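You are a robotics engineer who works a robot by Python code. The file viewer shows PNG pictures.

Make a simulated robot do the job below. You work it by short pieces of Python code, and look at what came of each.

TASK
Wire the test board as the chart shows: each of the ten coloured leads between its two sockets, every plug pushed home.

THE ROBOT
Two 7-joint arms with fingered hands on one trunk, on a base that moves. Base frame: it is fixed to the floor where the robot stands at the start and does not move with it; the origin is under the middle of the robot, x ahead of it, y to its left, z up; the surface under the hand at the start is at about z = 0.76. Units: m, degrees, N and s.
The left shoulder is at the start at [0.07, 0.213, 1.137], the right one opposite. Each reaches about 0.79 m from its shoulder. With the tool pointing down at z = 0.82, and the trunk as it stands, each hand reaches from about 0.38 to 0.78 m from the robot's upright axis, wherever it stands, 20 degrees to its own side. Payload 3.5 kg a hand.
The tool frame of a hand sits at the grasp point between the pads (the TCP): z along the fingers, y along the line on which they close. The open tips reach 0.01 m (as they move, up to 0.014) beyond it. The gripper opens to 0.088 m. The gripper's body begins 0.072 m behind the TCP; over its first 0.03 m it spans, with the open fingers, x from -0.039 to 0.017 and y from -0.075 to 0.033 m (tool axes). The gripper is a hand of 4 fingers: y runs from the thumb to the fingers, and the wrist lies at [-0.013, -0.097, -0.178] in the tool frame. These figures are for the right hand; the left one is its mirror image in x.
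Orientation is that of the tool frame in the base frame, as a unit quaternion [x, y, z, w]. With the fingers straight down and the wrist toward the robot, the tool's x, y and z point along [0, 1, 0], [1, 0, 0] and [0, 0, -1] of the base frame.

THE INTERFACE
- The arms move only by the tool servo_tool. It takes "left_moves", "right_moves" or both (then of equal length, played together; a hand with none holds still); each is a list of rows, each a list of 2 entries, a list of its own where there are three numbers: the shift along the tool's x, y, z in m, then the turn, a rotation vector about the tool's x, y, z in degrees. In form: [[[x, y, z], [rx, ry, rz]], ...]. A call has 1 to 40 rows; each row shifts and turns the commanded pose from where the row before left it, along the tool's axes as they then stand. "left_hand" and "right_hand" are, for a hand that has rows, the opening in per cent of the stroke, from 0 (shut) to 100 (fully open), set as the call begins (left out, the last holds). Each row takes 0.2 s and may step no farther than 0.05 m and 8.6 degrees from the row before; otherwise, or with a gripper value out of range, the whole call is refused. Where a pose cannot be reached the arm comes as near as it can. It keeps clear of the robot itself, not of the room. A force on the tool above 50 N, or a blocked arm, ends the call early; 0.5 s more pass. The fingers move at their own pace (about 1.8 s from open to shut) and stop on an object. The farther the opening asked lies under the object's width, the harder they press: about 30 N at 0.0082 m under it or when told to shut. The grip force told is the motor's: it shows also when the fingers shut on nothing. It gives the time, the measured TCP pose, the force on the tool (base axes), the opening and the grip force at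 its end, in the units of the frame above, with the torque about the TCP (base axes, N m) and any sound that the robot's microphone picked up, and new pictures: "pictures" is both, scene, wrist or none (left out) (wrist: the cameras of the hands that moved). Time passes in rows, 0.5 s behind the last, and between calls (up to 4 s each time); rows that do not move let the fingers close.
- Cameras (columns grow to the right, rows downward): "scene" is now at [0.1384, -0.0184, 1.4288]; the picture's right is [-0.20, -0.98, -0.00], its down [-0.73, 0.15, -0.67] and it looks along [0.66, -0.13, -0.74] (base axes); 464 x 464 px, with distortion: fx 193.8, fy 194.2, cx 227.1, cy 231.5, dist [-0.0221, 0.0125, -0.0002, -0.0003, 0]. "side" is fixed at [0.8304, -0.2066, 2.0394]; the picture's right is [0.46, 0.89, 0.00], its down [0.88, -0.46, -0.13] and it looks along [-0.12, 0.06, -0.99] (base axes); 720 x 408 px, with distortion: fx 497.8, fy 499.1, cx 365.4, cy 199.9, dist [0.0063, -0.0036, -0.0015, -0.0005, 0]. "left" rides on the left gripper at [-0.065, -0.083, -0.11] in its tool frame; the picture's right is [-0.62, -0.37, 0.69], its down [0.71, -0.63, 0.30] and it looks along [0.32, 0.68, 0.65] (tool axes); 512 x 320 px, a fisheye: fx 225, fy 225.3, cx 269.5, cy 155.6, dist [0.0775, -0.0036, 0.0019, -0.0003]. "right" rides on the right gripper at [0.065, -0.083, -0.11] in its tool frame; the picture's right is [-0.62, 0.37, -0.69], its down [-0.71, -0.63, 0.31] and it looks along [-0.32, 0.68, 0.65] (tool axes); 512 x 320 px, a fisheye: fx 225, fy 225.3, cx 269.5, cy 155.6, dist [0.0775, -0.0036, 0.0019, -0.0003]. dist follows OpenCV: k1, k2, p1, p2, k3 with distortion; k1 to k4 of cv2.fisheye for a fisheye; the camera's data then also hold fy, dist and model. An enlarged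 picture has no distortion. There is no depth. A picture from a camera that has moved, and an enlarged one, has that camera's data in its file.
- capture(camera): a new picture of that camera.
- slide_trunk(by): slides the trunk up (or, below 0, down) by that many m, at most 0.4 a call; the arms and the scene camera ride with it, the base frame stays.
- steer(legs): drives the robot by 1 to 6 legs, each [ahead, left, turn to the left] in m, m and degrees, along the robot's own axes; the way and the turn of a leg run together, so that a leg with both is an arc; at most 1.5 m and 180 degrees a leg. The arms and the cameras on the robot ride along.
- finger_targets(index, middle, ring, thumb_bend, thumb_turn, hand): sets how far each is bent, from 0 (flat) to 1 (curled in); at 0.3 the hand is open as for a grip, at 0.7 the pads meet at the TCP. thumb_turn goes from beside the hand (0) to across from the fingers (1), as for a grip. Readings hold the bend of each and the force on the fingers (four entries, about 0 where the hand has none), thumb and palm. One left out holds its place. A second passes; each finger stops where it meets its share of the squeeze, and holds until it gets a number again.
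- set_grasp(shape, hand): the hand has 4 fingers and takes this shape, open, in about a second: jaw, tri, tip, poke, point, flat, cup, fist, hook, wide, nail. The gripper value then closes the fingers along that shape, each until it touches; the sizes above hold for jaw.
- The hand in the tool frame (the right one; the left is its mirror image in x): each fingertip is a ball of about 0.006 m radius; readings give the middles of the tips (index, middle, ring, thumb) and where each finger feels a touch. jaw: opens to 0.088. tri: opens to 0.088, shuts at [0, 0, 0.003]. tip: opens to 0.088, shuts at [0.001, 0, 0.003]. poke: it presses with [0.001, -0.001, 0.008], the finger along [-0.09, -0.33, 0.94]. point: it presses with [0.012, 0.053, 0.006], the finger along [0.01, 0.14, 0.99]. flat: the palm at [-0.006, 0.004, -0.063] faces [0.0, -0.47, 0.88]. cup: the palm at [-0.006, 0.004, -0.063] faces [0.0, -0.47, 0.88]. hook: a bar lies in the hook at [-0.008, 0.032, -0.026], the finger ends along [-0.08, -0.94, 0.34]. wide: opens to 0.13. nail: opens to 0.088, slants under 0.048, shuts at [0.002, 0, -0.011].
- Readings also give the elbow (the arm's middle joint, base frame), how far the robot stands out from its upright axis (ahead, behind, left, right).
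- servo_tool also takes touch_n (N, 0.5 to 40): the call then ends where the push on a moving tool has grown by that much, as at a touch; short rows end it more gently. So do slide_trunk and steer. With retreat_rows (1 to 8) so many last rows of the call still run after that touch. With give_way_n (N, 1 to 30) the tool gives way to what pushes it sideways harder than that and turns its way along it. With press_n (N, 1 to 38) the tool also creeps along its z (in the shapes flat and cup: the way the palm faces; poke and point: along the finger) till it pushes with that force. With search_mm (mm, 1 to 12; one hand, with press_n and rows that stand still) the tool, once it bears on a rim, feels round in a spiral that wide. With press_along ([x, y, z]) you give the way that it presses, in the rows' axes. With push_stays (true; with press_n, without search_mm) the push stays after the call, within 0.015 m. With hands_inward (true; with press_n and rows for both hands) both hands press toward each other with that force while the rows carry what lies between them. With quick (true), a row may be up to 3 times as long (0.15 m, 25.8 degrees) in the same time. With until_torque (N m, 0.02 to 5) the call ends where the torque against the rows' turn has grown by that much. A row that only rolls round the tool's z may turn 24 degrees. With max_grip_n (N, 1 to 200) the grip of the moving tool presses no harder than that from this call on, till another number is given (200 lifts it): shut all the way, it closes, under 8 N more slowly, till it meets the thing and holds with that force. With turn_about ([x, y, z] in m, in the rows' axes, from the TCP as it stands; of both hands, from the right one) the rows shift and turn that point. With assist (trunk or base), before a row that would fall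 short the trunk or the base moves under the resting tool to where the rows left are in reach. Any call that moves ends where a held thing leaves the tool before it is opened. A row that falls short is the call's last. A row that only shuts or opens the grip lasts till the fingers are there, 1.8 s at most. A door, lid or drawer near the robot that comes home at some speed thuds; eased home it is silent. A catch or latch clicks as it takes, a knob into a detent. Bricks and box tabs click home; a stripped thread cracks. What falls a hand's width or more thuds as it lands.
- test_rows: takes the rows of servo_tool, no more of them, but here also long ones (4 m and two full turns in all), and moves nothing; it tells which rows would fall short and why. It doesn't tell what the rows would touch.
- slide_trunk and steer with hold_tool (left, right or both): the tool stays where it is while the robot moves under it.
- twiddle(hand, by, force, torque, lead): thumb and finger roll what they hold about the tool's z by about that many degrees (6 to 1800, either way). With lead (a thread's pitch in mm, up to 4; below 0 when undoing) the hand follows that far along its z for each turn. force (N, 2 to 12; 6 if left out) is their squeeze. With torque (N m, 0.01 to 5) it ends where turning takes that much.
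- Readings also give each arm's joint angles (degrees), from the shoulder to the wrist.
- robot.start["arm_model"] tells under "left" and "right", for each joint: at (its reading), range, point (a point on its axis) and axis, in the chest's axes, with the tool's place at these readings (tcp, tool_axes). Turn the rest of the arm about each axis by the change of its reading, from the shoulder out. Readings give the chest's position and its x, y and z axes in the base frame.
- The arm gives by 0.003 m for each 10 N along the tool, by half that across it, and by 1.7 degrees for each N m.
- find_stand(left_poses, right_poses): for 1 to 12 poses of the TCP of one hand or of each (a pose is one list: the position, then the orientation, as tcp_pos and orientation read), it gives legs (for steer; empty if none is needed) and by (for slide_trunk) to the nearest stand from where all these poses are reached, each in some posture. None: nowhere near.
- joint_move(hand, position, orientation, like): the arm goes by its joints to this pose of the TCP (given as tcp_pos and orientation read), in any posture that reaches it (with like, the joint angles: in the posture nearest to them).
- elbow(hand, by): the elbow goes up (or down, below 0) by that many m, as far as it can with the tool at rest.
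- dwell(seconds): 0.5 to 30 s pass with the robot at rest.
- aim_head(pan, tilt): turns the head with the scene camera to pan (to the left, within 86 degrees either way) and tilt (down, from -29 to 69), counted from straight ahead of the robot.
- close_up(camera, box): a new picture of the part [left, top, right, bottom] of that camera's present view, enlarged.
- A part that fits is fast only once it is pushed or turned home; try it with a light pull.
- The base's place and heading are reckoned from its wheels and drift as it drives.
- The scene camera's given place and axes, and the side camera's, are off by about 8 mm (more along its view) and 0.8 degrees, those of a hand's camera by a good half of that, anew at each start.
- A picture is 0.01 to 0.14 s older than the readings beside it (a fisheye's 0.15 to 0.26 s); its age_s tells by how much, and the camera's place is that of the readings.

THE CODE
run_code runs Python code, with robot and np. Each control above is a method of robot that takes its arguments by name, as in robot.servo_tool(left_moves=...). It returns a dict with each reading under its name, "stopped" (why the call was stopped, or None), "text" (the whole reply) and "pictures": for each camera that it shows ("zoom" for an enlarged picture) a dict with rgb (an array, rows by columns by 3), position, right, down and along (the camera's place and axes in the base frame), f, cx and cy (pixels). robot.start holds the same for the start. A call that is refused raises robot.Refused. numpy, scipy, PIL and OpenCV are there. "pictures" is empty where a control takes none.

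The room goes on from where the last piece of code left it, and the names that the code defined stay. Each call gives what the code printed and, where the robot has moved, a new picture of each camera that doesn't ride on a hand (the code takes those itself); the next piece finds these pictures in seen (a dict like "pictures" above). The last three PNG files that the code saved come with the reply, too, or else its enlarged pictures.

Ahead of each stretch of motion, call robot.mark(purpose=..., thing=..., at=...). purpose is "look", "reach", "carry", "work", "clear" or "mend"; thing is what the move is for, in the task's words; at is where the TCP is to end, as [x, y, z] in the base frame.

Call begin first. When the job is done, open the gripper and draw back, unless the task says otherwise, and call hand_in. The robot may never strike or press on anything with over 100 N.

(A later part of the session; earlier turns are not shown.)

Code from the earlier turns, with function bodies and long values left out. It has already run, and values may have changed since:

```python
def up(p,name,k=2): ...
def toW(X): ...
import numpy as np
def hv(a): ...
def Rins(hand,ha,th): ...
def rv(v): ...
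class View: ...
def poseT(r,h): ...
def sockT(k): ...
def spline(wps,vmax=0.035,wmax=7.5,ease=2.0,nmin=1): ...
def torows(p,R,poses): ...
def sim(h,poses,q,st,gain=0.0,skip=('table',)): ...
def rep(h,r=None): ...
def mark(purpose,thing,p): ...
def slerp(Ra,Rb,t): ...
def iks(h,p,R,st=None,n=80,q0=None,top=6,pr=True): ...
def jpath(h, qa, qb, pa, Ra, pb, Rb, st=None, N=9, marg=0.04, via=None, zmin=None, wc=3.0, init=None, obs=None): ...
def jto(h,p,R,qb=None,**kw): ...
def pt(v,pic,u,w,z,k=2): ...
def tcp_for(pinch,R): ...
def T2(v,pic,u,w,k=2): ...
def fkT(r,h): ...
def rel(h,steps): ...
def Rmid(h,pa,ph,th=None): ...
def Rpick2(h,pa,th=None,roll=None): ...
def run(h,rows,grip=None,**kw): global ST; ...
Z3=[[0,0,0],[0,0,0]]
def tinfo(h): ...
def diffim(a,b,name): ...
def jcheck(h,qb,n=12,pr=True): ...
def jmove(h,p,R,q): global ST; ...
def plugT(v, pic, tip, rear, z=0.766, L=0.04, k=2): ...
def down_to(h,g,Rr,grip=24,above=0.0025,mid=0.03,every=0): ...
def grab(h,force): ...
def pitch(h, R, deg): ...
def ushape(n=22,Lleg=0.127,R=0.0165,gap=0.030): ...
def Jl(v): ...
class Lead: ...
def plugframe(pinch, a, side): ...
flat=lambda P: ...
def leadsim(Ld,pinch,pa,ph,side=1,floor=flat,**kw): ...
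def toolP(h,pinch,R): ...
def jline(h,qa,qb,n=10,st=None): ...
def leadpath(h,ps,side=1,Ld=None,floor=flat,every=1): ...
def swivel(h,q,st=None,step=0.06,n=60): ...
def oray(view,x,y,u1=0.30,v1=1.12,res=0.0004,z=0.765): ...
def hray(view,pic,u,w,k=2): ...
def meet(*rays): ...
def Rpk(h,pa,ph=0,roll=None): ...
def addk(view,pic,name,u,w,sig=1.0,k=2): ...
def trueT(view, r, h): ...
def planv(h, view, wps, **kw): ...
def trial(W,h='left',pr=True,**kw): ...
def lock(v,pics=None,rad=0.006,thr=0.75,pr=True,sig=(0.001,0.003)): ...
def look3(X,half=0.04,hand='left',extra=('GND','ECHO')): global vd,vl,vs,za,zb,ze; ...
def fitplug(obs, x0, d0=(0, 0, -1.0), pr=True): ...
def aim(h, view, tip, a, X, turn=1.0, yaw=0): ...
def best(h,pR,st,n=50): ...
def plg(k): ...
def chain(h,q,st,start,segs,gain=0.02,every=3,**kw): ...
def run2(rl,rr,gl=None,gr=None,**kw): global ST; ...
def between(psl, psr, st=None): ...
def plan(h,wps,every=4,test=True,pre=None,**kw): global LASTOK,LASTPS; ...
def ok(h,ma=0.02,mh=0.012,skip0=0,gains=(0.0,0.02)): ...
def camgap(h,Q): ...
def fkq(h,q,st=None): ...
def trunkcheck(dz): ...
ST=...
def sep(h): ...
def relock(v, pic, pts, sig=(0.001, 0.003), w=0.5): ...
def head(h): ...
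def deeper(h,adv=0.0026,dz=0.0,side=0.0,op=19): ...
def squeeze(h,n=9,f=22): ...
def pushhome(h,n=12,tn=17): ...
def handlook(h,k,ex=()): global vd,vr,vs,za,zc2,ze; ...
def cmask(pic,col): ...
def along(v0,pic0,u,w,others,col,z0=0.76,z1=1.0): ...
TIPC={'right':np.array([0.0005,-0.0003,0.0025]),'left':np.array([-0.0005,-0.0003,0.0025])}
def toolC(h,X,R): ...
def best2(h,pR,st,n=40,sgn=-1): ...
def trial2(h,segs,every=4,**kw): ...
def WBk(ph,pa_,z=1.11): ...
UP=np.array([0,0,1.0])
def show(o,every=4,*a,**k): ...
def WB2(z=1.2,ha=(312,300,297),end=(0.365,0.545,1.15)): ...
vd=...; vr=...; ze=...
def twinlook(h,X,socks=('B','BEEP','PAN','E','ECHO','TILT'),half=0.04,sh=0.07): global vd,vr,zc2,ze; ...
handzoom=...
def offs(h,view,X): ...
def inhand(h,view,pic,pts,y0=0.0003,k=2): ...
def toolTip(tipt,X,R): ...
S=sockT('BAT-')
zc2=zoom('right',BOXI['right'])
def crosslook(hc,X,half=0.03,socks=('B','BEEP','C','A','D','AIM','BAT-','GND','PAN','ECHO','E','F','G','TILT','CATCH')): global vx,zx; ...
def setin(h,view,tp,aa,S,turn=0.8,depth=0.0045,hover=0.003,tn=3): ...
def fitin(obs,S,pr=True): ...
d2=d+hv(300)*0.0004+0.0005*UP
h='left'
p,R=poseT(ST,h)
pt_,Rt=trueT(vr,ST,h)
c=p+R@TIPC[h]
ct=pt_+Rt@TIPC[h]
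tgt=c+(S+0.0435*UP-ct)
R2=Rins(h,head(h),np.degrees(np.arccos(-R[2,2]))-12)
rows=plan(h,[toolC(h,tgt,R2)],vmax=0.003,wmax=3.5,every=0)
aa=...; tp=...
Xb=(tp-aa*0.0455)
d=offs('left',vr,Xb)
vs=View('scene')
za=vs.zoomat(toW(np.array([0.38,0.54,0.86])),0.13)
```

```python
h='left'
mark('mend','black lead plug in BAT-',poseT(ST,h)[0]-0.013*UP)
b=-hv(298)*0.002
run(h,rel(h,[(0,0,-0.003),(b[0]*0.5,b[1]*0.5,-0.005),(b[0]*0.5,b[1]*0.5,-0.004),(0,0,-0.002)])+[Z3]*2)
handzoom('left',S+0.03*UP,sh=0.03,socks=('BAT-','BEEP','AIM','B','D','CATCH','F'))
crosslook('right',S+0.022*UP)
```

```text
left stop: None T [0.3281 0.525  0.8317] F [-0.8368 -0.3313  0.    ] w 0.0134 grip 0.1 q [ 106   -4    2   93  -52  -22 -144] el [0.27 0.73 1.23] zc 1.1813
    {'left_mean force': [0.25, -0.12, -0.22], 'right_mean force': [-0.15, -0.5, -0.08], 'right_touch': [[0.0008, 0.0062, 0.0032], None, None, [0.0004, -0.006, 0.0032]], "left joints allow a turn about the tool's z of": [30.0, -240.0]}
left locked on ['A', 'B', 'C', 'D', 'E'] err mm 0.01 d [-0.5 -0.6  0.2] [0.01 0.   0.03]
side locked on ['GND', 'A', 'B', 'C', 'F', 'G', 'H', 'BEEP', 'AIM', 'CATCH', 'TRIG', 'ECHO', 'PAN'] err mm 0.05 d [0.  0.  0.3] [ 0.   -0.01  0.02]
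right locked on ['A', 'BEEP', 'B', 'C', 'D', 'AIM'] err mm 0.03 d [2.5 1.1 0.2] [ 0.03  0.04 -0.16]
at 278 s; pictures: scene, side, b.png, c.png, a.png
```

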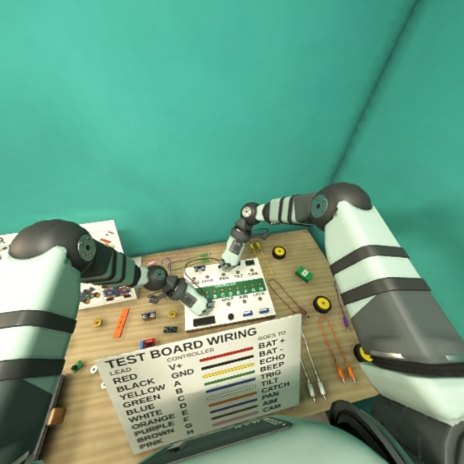

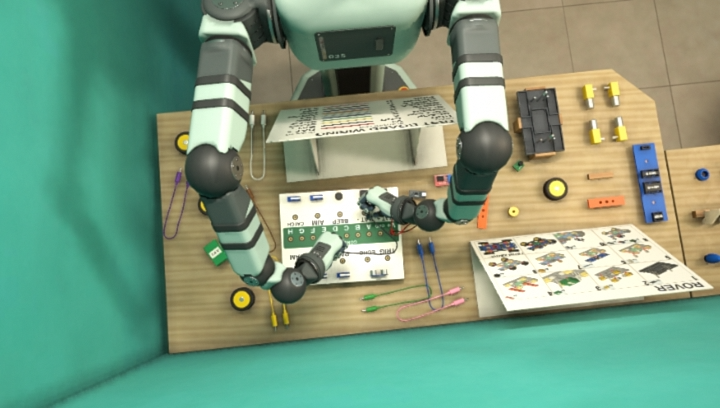

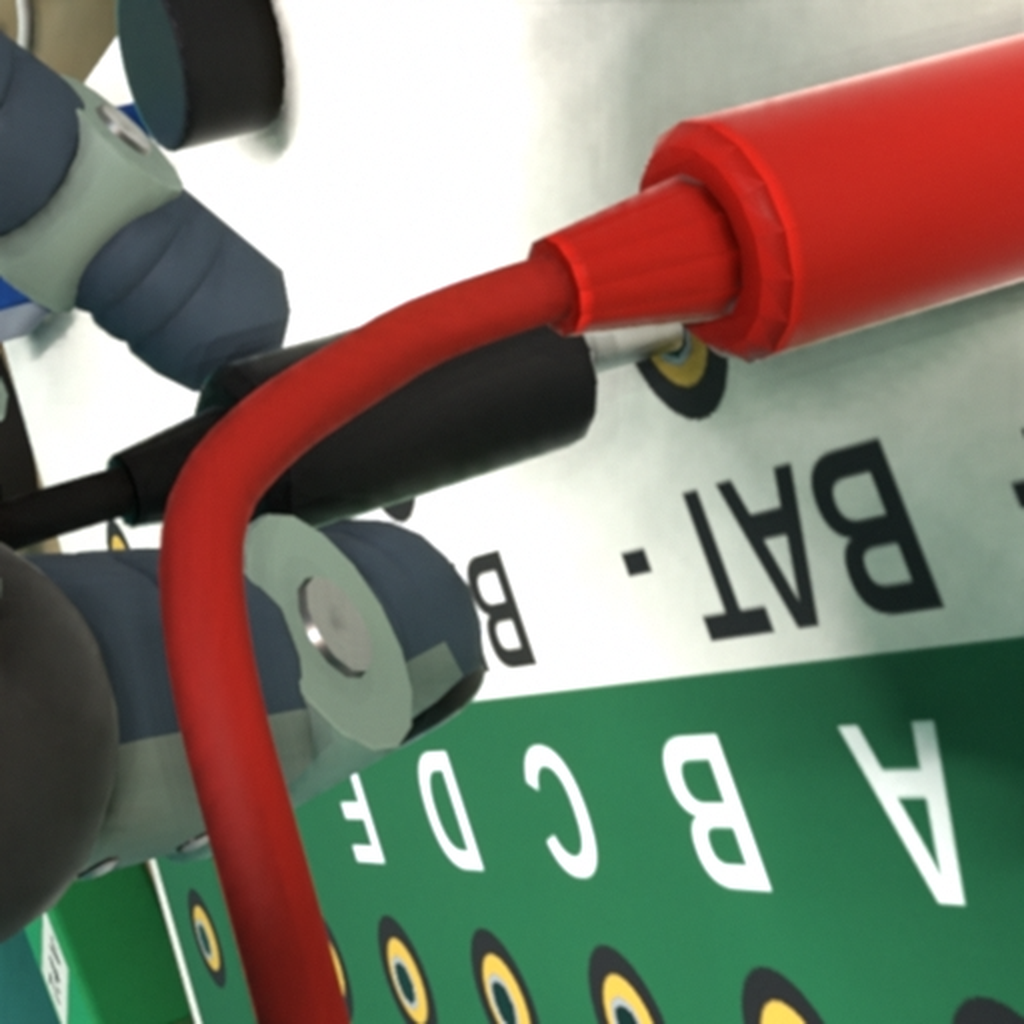

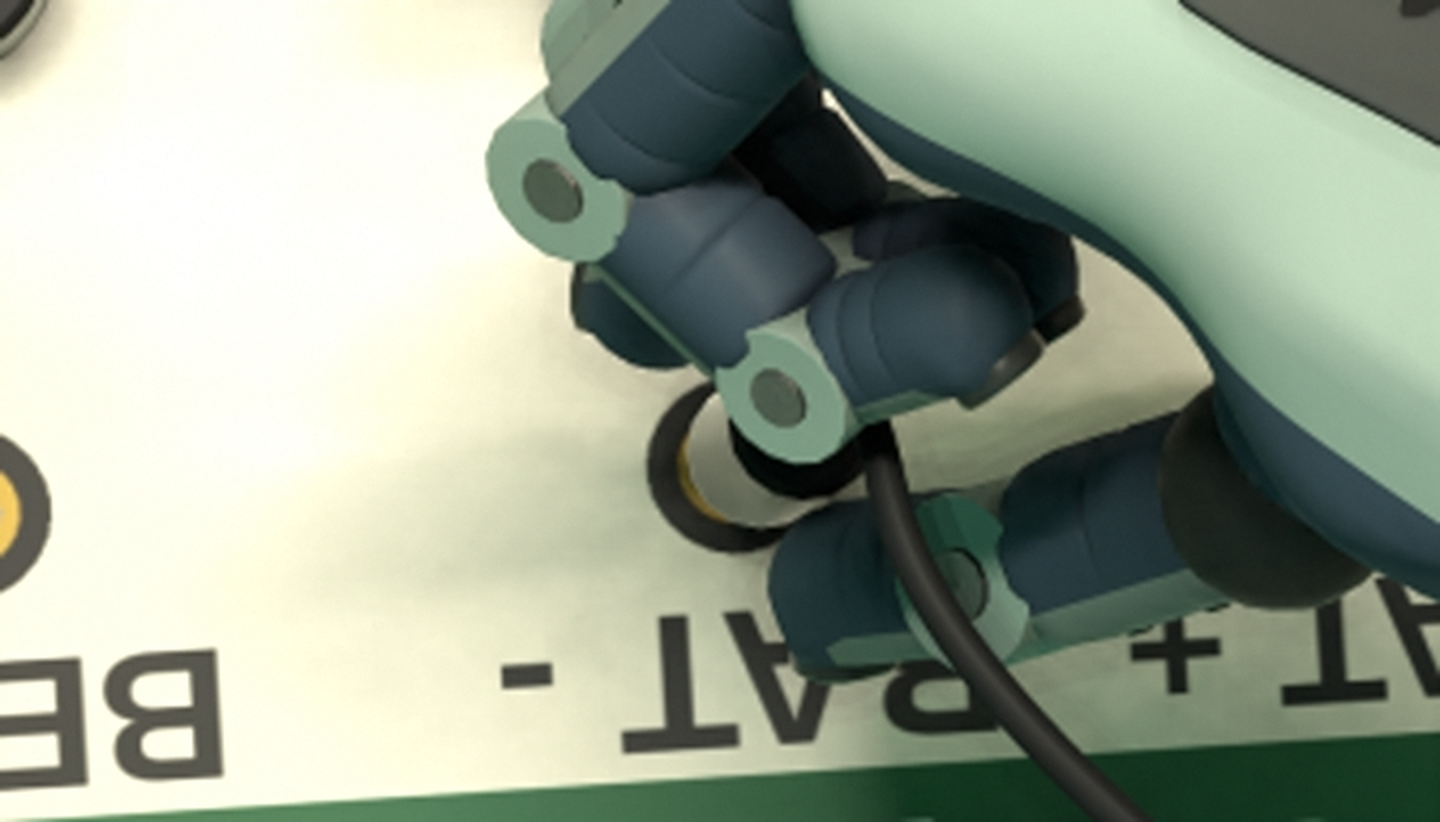

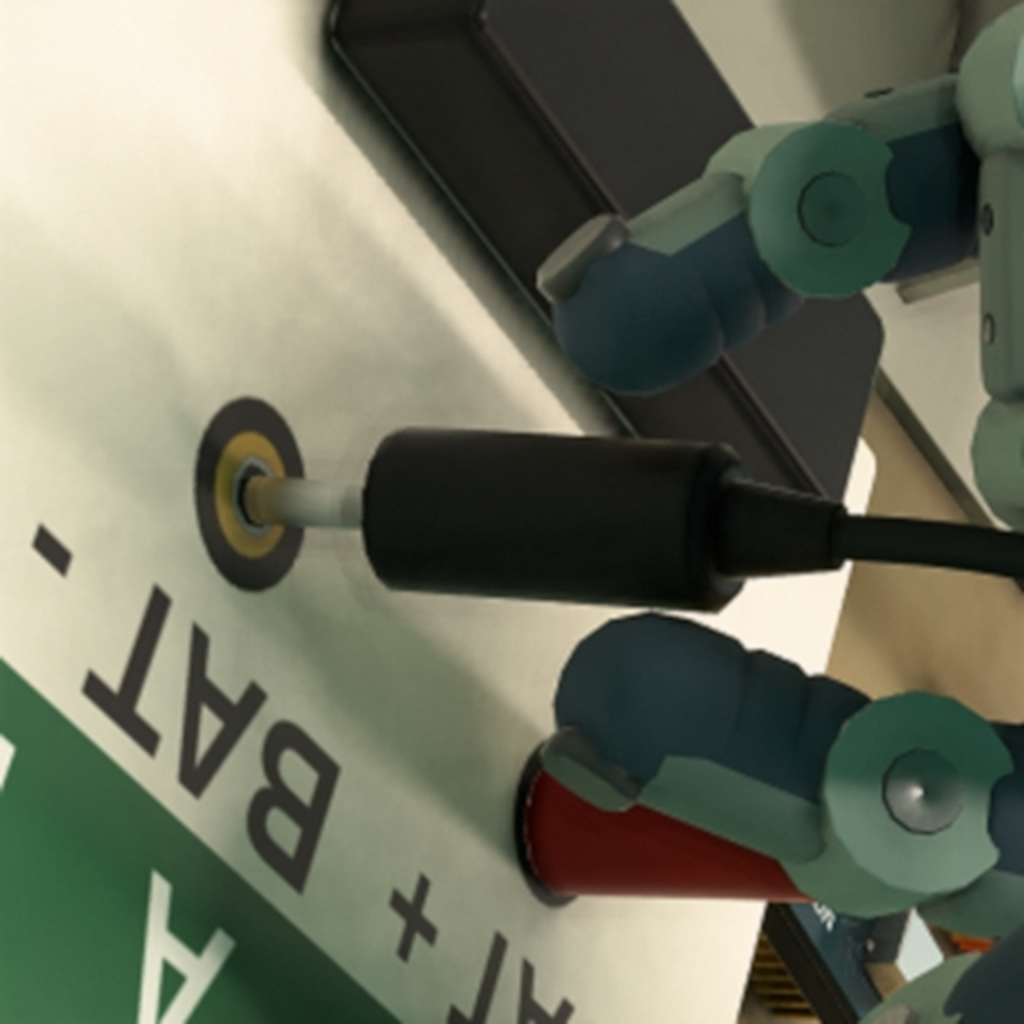

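```python
tp,aa=fitin([(vx,zx,'face',390,507),(vx,zx,'rear',720,527),(vx,zx,'boot',840,536),(vd,ze,'rear',803,427),(vr,zc2,'boot',122,489)],S)
p,R=trueT(vr,ST,'left'); c=p+R@TIPC['left']; s_=(c-tp)@(-aa); print('pinch from tip',s_)
d=offs('left',vr,tp-aa*s_)
```

```text
depth 1.7 mm tilt 8.2 top leans to 82  mouth off [ 0.2 -0.1] res 0.53
pinch from tip 0.033558179065524676
tipcentre [0.3287 0.5234 0.8296] off fwd -3.3 left 2.1 up -0.6
at 278 s; pictures: none, as the robot has not moved
```

```python
b=-hv(298)*0.0017+hv(28)*0.0008
run(h,rel(h,[tuple(b)])+[Z3]*3,grip=9.5,max_grip_n=5); tinfo('left')
handzoom('left',S+0.03*UP,sh=0.03,socks=('BAT-','BEEP','AIM','B','D','CATCH','F'))
crosslook('right',S+0.022*UP)
```

```text
left stop: None T [0.3284 0.5287 0.8306] F [-0.1491 -0.1666 -0.1   ] w 0.0112 grip 2.8 q [ 106   -3    2   92  -52  -22 -144] el [0.27 0.73 1.23] zc 1.1813
    {'left_mean force': [0.14, -0.05, -0.09], 'left_touch': [[-0.0022, 0.0055, 0.0029], None, None, [-0.0015, -0.0061, 0.0014]], 'right_mean force': [-0.13, 0.1, -0.01], 'right_touch': [[0.0007, 0.006, 0.0036], None, None, [0.0005, -0.0065, 0.003]], "left joints allow a turn about the tool's z of": [30.0, -240.0]}
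  pinch [0.3299 0.5267 0.8275] ff [1.7, 0.0, 0.0, 0.1, 2.4, 0.0] tips [-0.0012, 0.01, 0.0022] [-0.0005, -0.0101, 0.0025] touch [[-0.0022, 0.0055, 0.0029], None, None, [-0.0015, -0.0061, 0.0014]] depth [0.0037, None, None, 0.002]
left locked on ['A', 'B', 'C', 'D', 'E', 'F'] err mm 0.02 d [-0.4 -0.8  0.7] [-0.11  0.03  0.01]
side locked on ['GND', 'A', 'B', 'C', 'F', 'G', 'H', 'BEEP', 'AIM', 'CATCH', 'TRIG', 'ECHO', 'PAN'] err mm 0.06 d [0.  0.  0.3] [ 0.   -0.01  0.02]
right locked on ['A', 'B', 'BEEP', 'C', 'D', 'AIM'] err mm 0.03 d [2.5 1.  0.2] [ 0.03  0.04 -0.15]
at 280 s; pictures: scene, side, b.png, c.png, a.png
```

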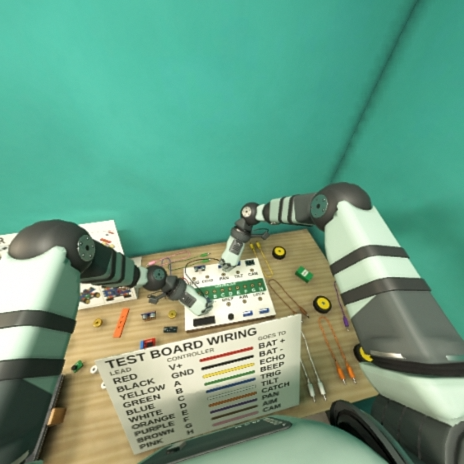

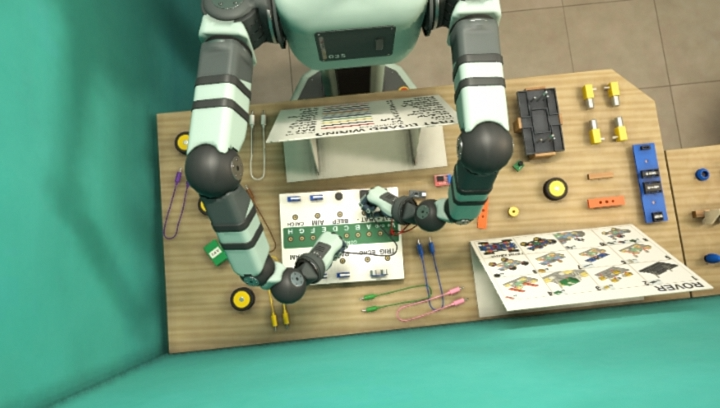

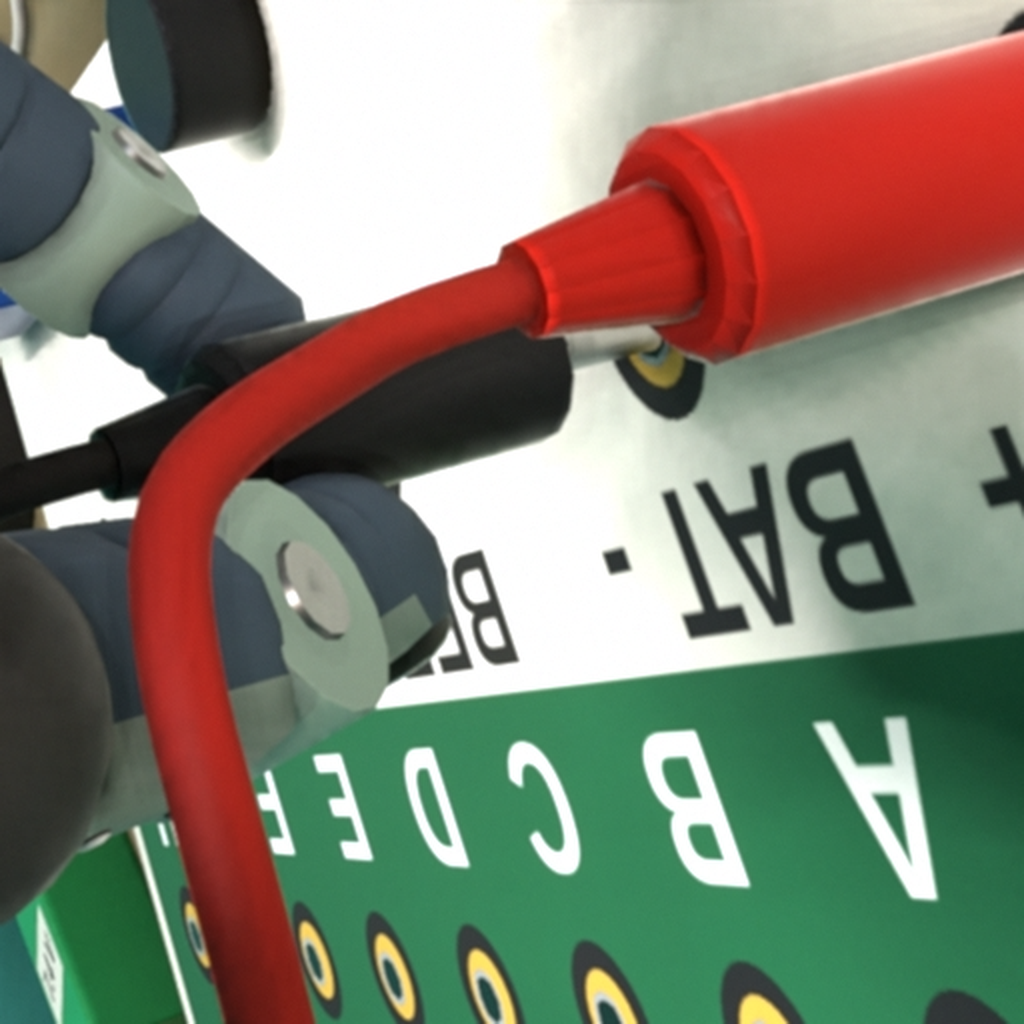

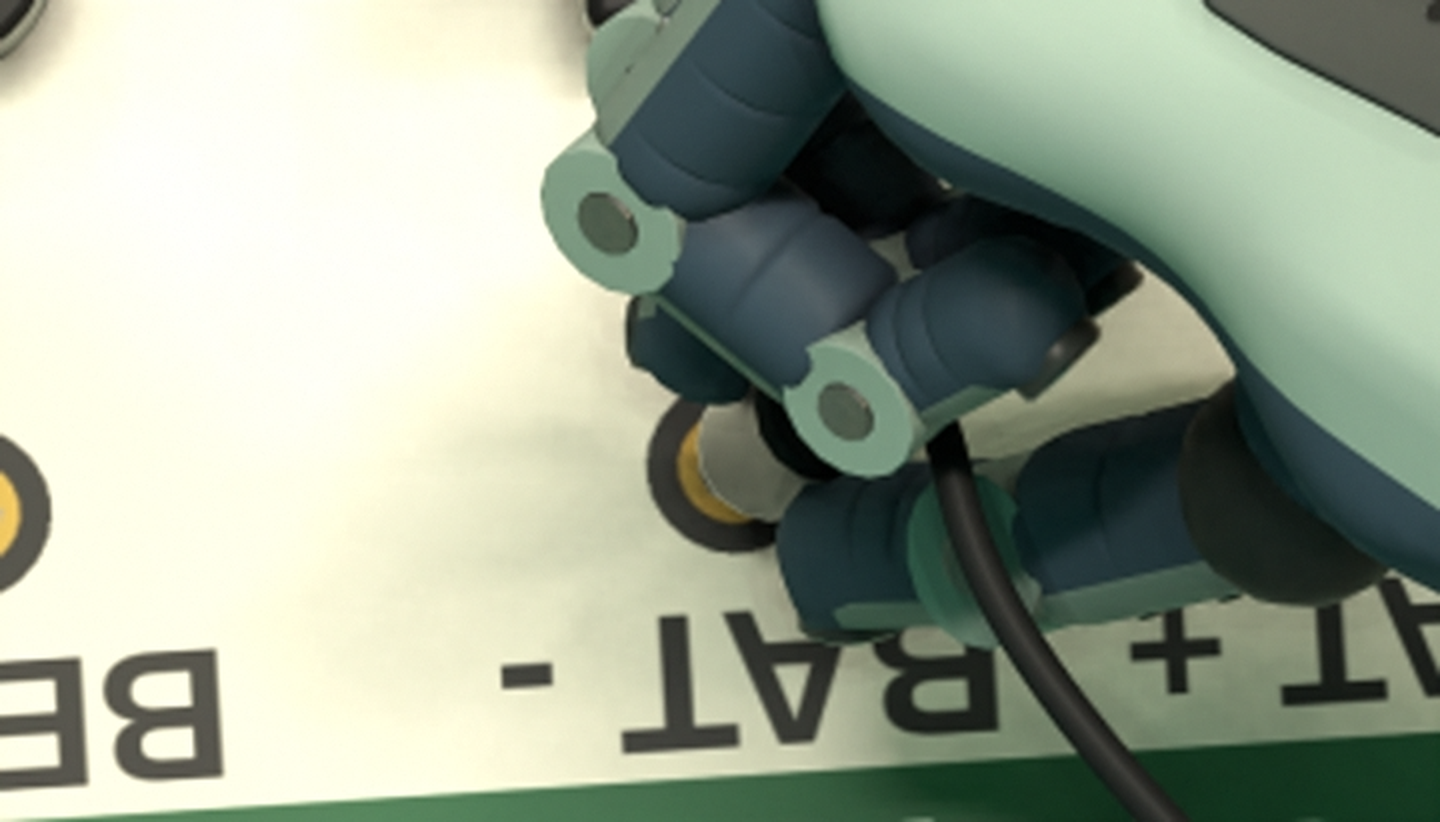

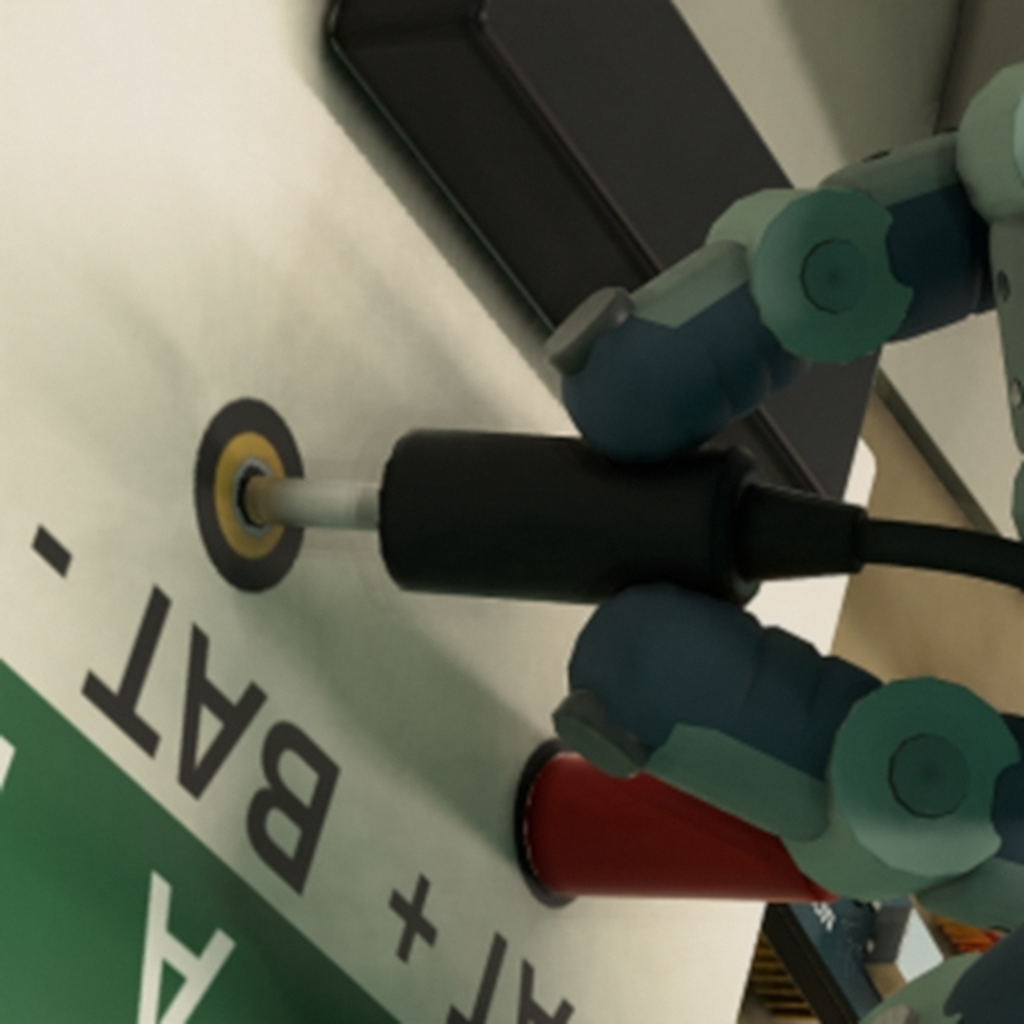

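```python
tp,aa=fitin([(vx,zx,'face',403,510),(vx,zx,'rear',738,526),(vx,zx,'boot',862,540),(vd,ze,'rear',830,411),(vr,zc2,'boot',105,463)],S)
p,R=trueT(vr,ST,'left'); c=p+R@TIPC['left']; s_=(c-tp)@(-aa); G=tp-aa*s_
d=offs('left',vr,G); m=S-G; m[2]=0; print(m)
mark('work','black lead plug into BAT-',poseT(ST,h)[0]+m-0.006*UP)
run(h,rel(h,[(m[0]*0.35,m[1]*0.35,0),(m[0]*0.35,m[1]*0.35,-0.0002),(m[0]*0.25,m[1]*0.25,-0.0003),(0,0,-0.0005)]+[(0,0,-0.0012)]*5)+[Z3],touch_n=3.5); tinfo('left')
handzoom('left',S+0.03*UP,sh=0.03,socks=('BAT-','BEEP','AIM','B','D','CATCH','F'))
crosslook('right',S+0.022*UP)
```

```text
depth 1.1 mm tilt 11.3 top leans to 93  mouth off [ 0.2 -0. ] res 0.63
tipcentre [0.3292 0.5268 0.8293] off fwd -2.5 left 0.0 up -0.5
[ 0.0001 -0.0062  0.    ]
left stop: stopped in row 10 (left hand): the force on the tool changed by as much as was asked; the commanded pose now lies on the row's line, as far along as the tool got T [0.3287 0.5216 0.827 ] F [0.0212 0.7613 0.5   ] w 0.0094 grip 5.0 q [ 105   -4    2   92  -52  -22 -144] el [0.27 0.72 1.23] zc 1.1813
    {'left_touch': [[-0.0025, 0.005, 0.0019], None, None, [-0.001, -0.0053, 0.0012]], 'right_touch': [[0.0013, 0.0066, 0.0029], None, None, [0.0001, -0.0058, 0.0018]], "left joints allow a turn about the tool's z of": [30.0, -240.0], 'stopped in row 10 (left hand)': "the force on the tool changed by as much as was asked; the commanded pose now lies on the row's line, as far along as the tool got"}
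  pinch [0.3301 0.5195 0.8239] ff [3.3, 0.1, 0.0, 0.1, 3.9, 0.0] tips [-0.0013, 0.0086, 0.0028] [0.0012, -0.0085, 0.0019] touch [[-0.0025, 0.005, 0.0019], None, None, [-0.001, -0.0053, 0.0012]] depth [0.0031, None, None, 0.0015]
left locked on ['A', 'B', 'C', 'D', 'E', 'F'] err mm 0.02 d [-0.   0.1 -0.7] [-0.01  0.02  0.07]
side locked on ['GND', 'A', 'B', 'C', 'F', 'G', 'H', 'BEEP', 'AIM', 'CATCH', 'TRIG', 'ECHO', 'PAN'] err mm 0.08 d [0.  0.  0.2] [ 0.   -0.    0.04]
right locked on ['A', 'BEEP', 'B', 'C', 'D', 'AIM'] err mm 0.03 d [2.5 1.  0.1] [ 0.03  0.05 -0.15]
at 282 s; pictures: scene, side, b.png, c.png, a.png
```

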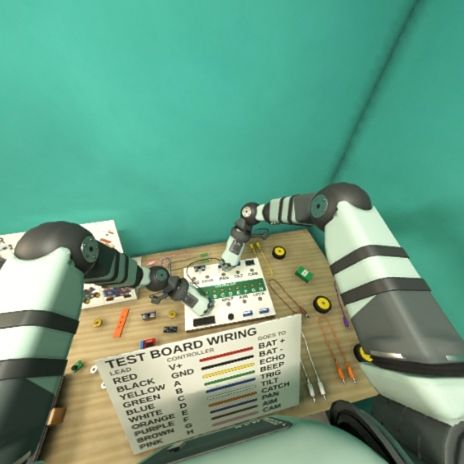

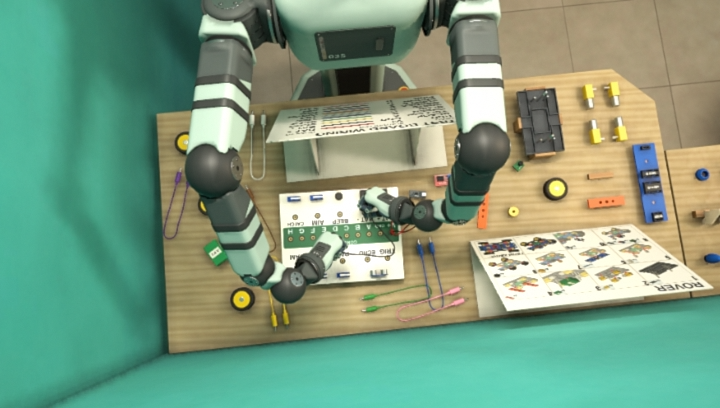

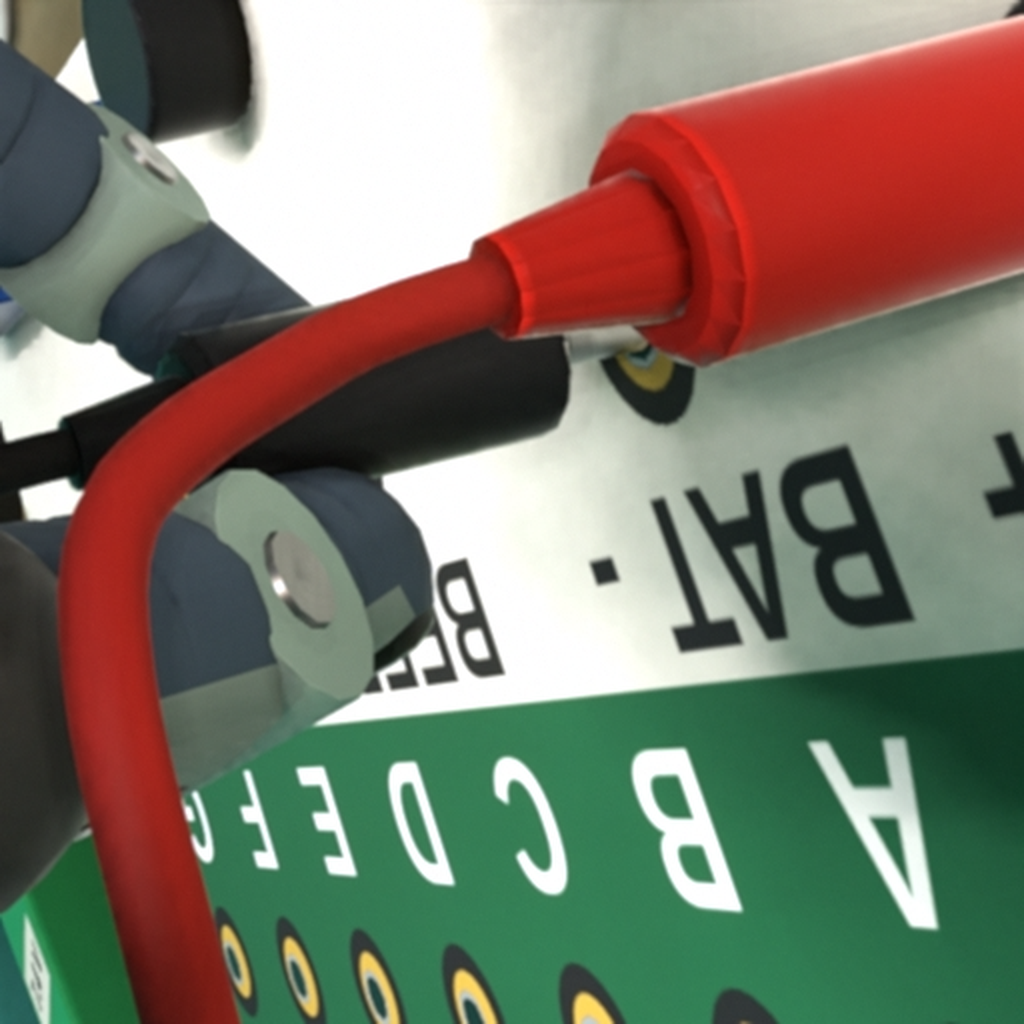

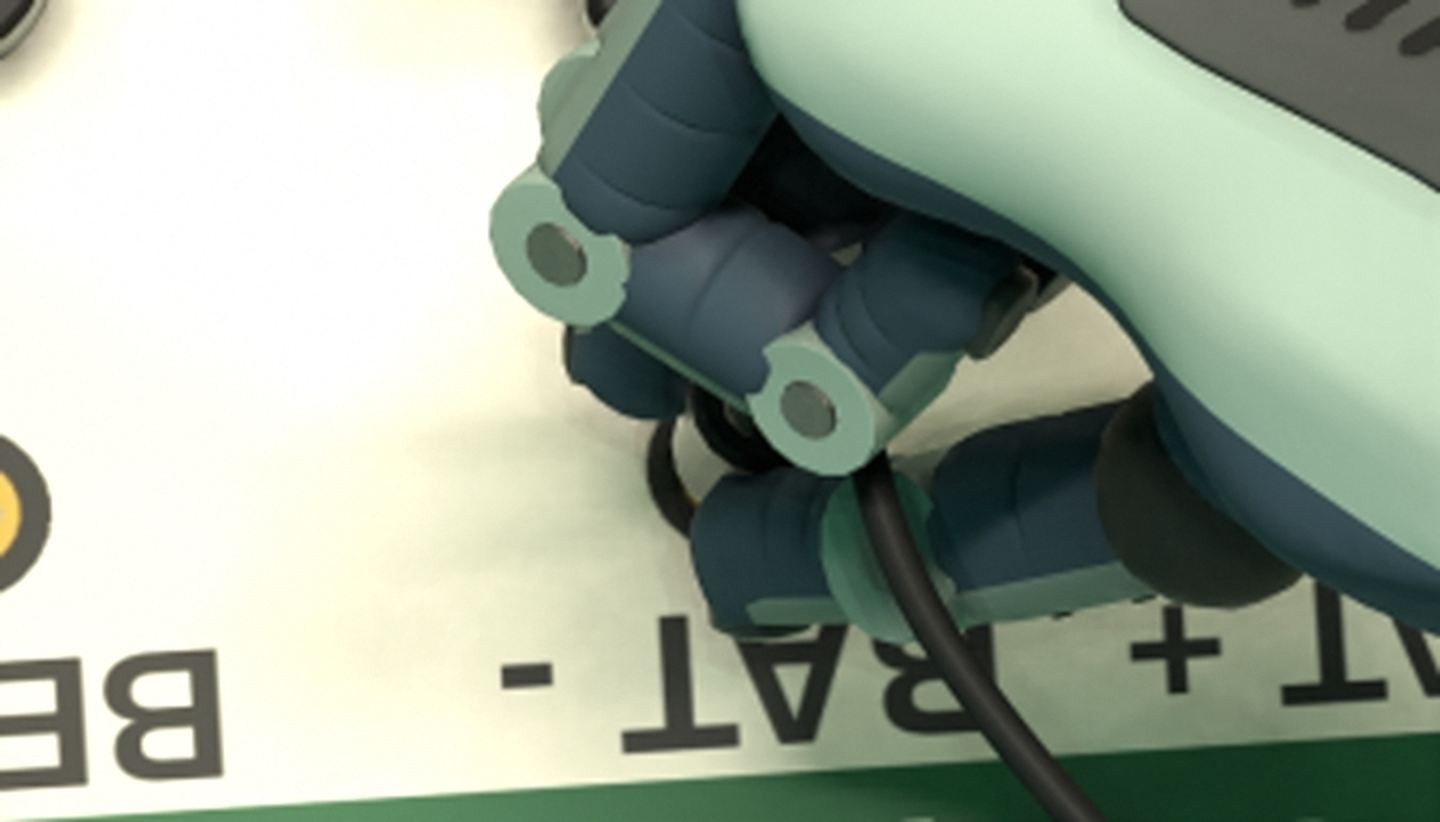

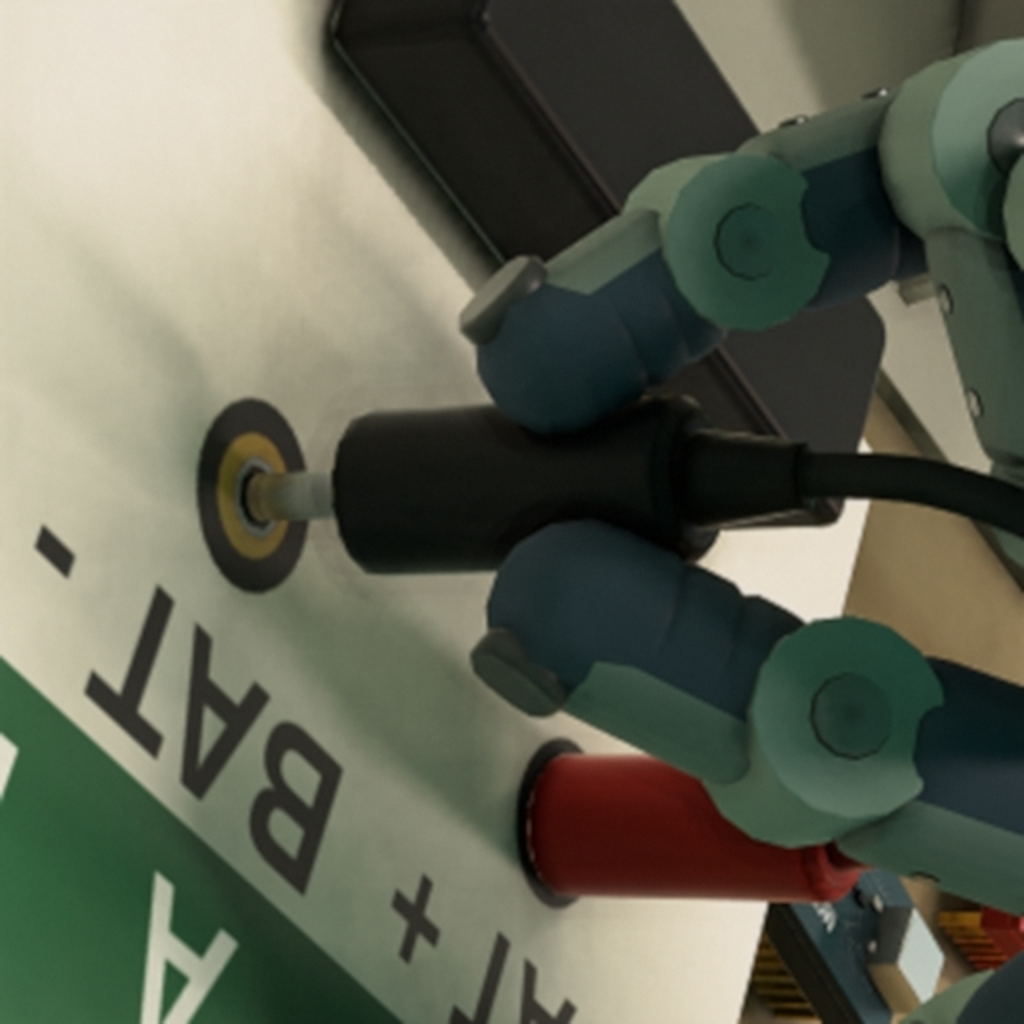

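```python
tp,aa=fitin([(vx,zx,'face',362,492),(vx,zx,'rear',685,477),(vx,zx,'boot',806,475),(vd,ze,'rear',765,402),(vr,zc2,'boot',75,455)],S)
run(h,[Z3]*3,grip=22)
handzoom('left',S+0.03*UP,sh=0.03,socks=('BAT-','BEEP','AIM','B','D','CATCH','F'))
crosslook('right',S+0.022*UP)
```

```text
depth 4.2 mm tilt 5.0 top leans to 122  mouth off [ 0.1 -0.1] res 0.46
left stop: None T [0.3287 0.5217 0.8271] F [-0.463   0.3545  1.    ] w 0.0212 grip 0.1 q [ 105   -4    2   92  -52  -22 -144] el [0.27 0.72 1.23] zc 1.1813
    {'left_mean force': [0.31, 0.07, 1.11], 'right_mean force': [0.05, 0.09, 0.39], 'right_touch': [[0.0005, 0.0065, 0.0022], None, None, [0.0, -0.0062, 0.0016]], "left joints allow a turn about the tool's z of": [30.0, -240.0]}
left locked on ['A', 'B', 'C', 'D', 'E', 'F', 'AIM'] err mm 0.02 d [-0.   0.1 -0.6] [-0.01  0.06  0.06]
side locked on ['A', 'B', 'C', 'F', 'G', 'H', 'BEEP', 'AIM', 'CATCH', 'TRIG', 'ECHO', 'PAN'] err mm 0.08 d [0.  0.  0.1] [ 0.   -0.    0.04]
right locked on ['B', 'BEEP', 'A', 'C', 'D', 'AIM'] err mm 0.03 d [2.4 1.1 0.3] [ 0.03  0.03 -0.16]
at 283 s; pictures: scene, side, b.png, c.png, a.png
```

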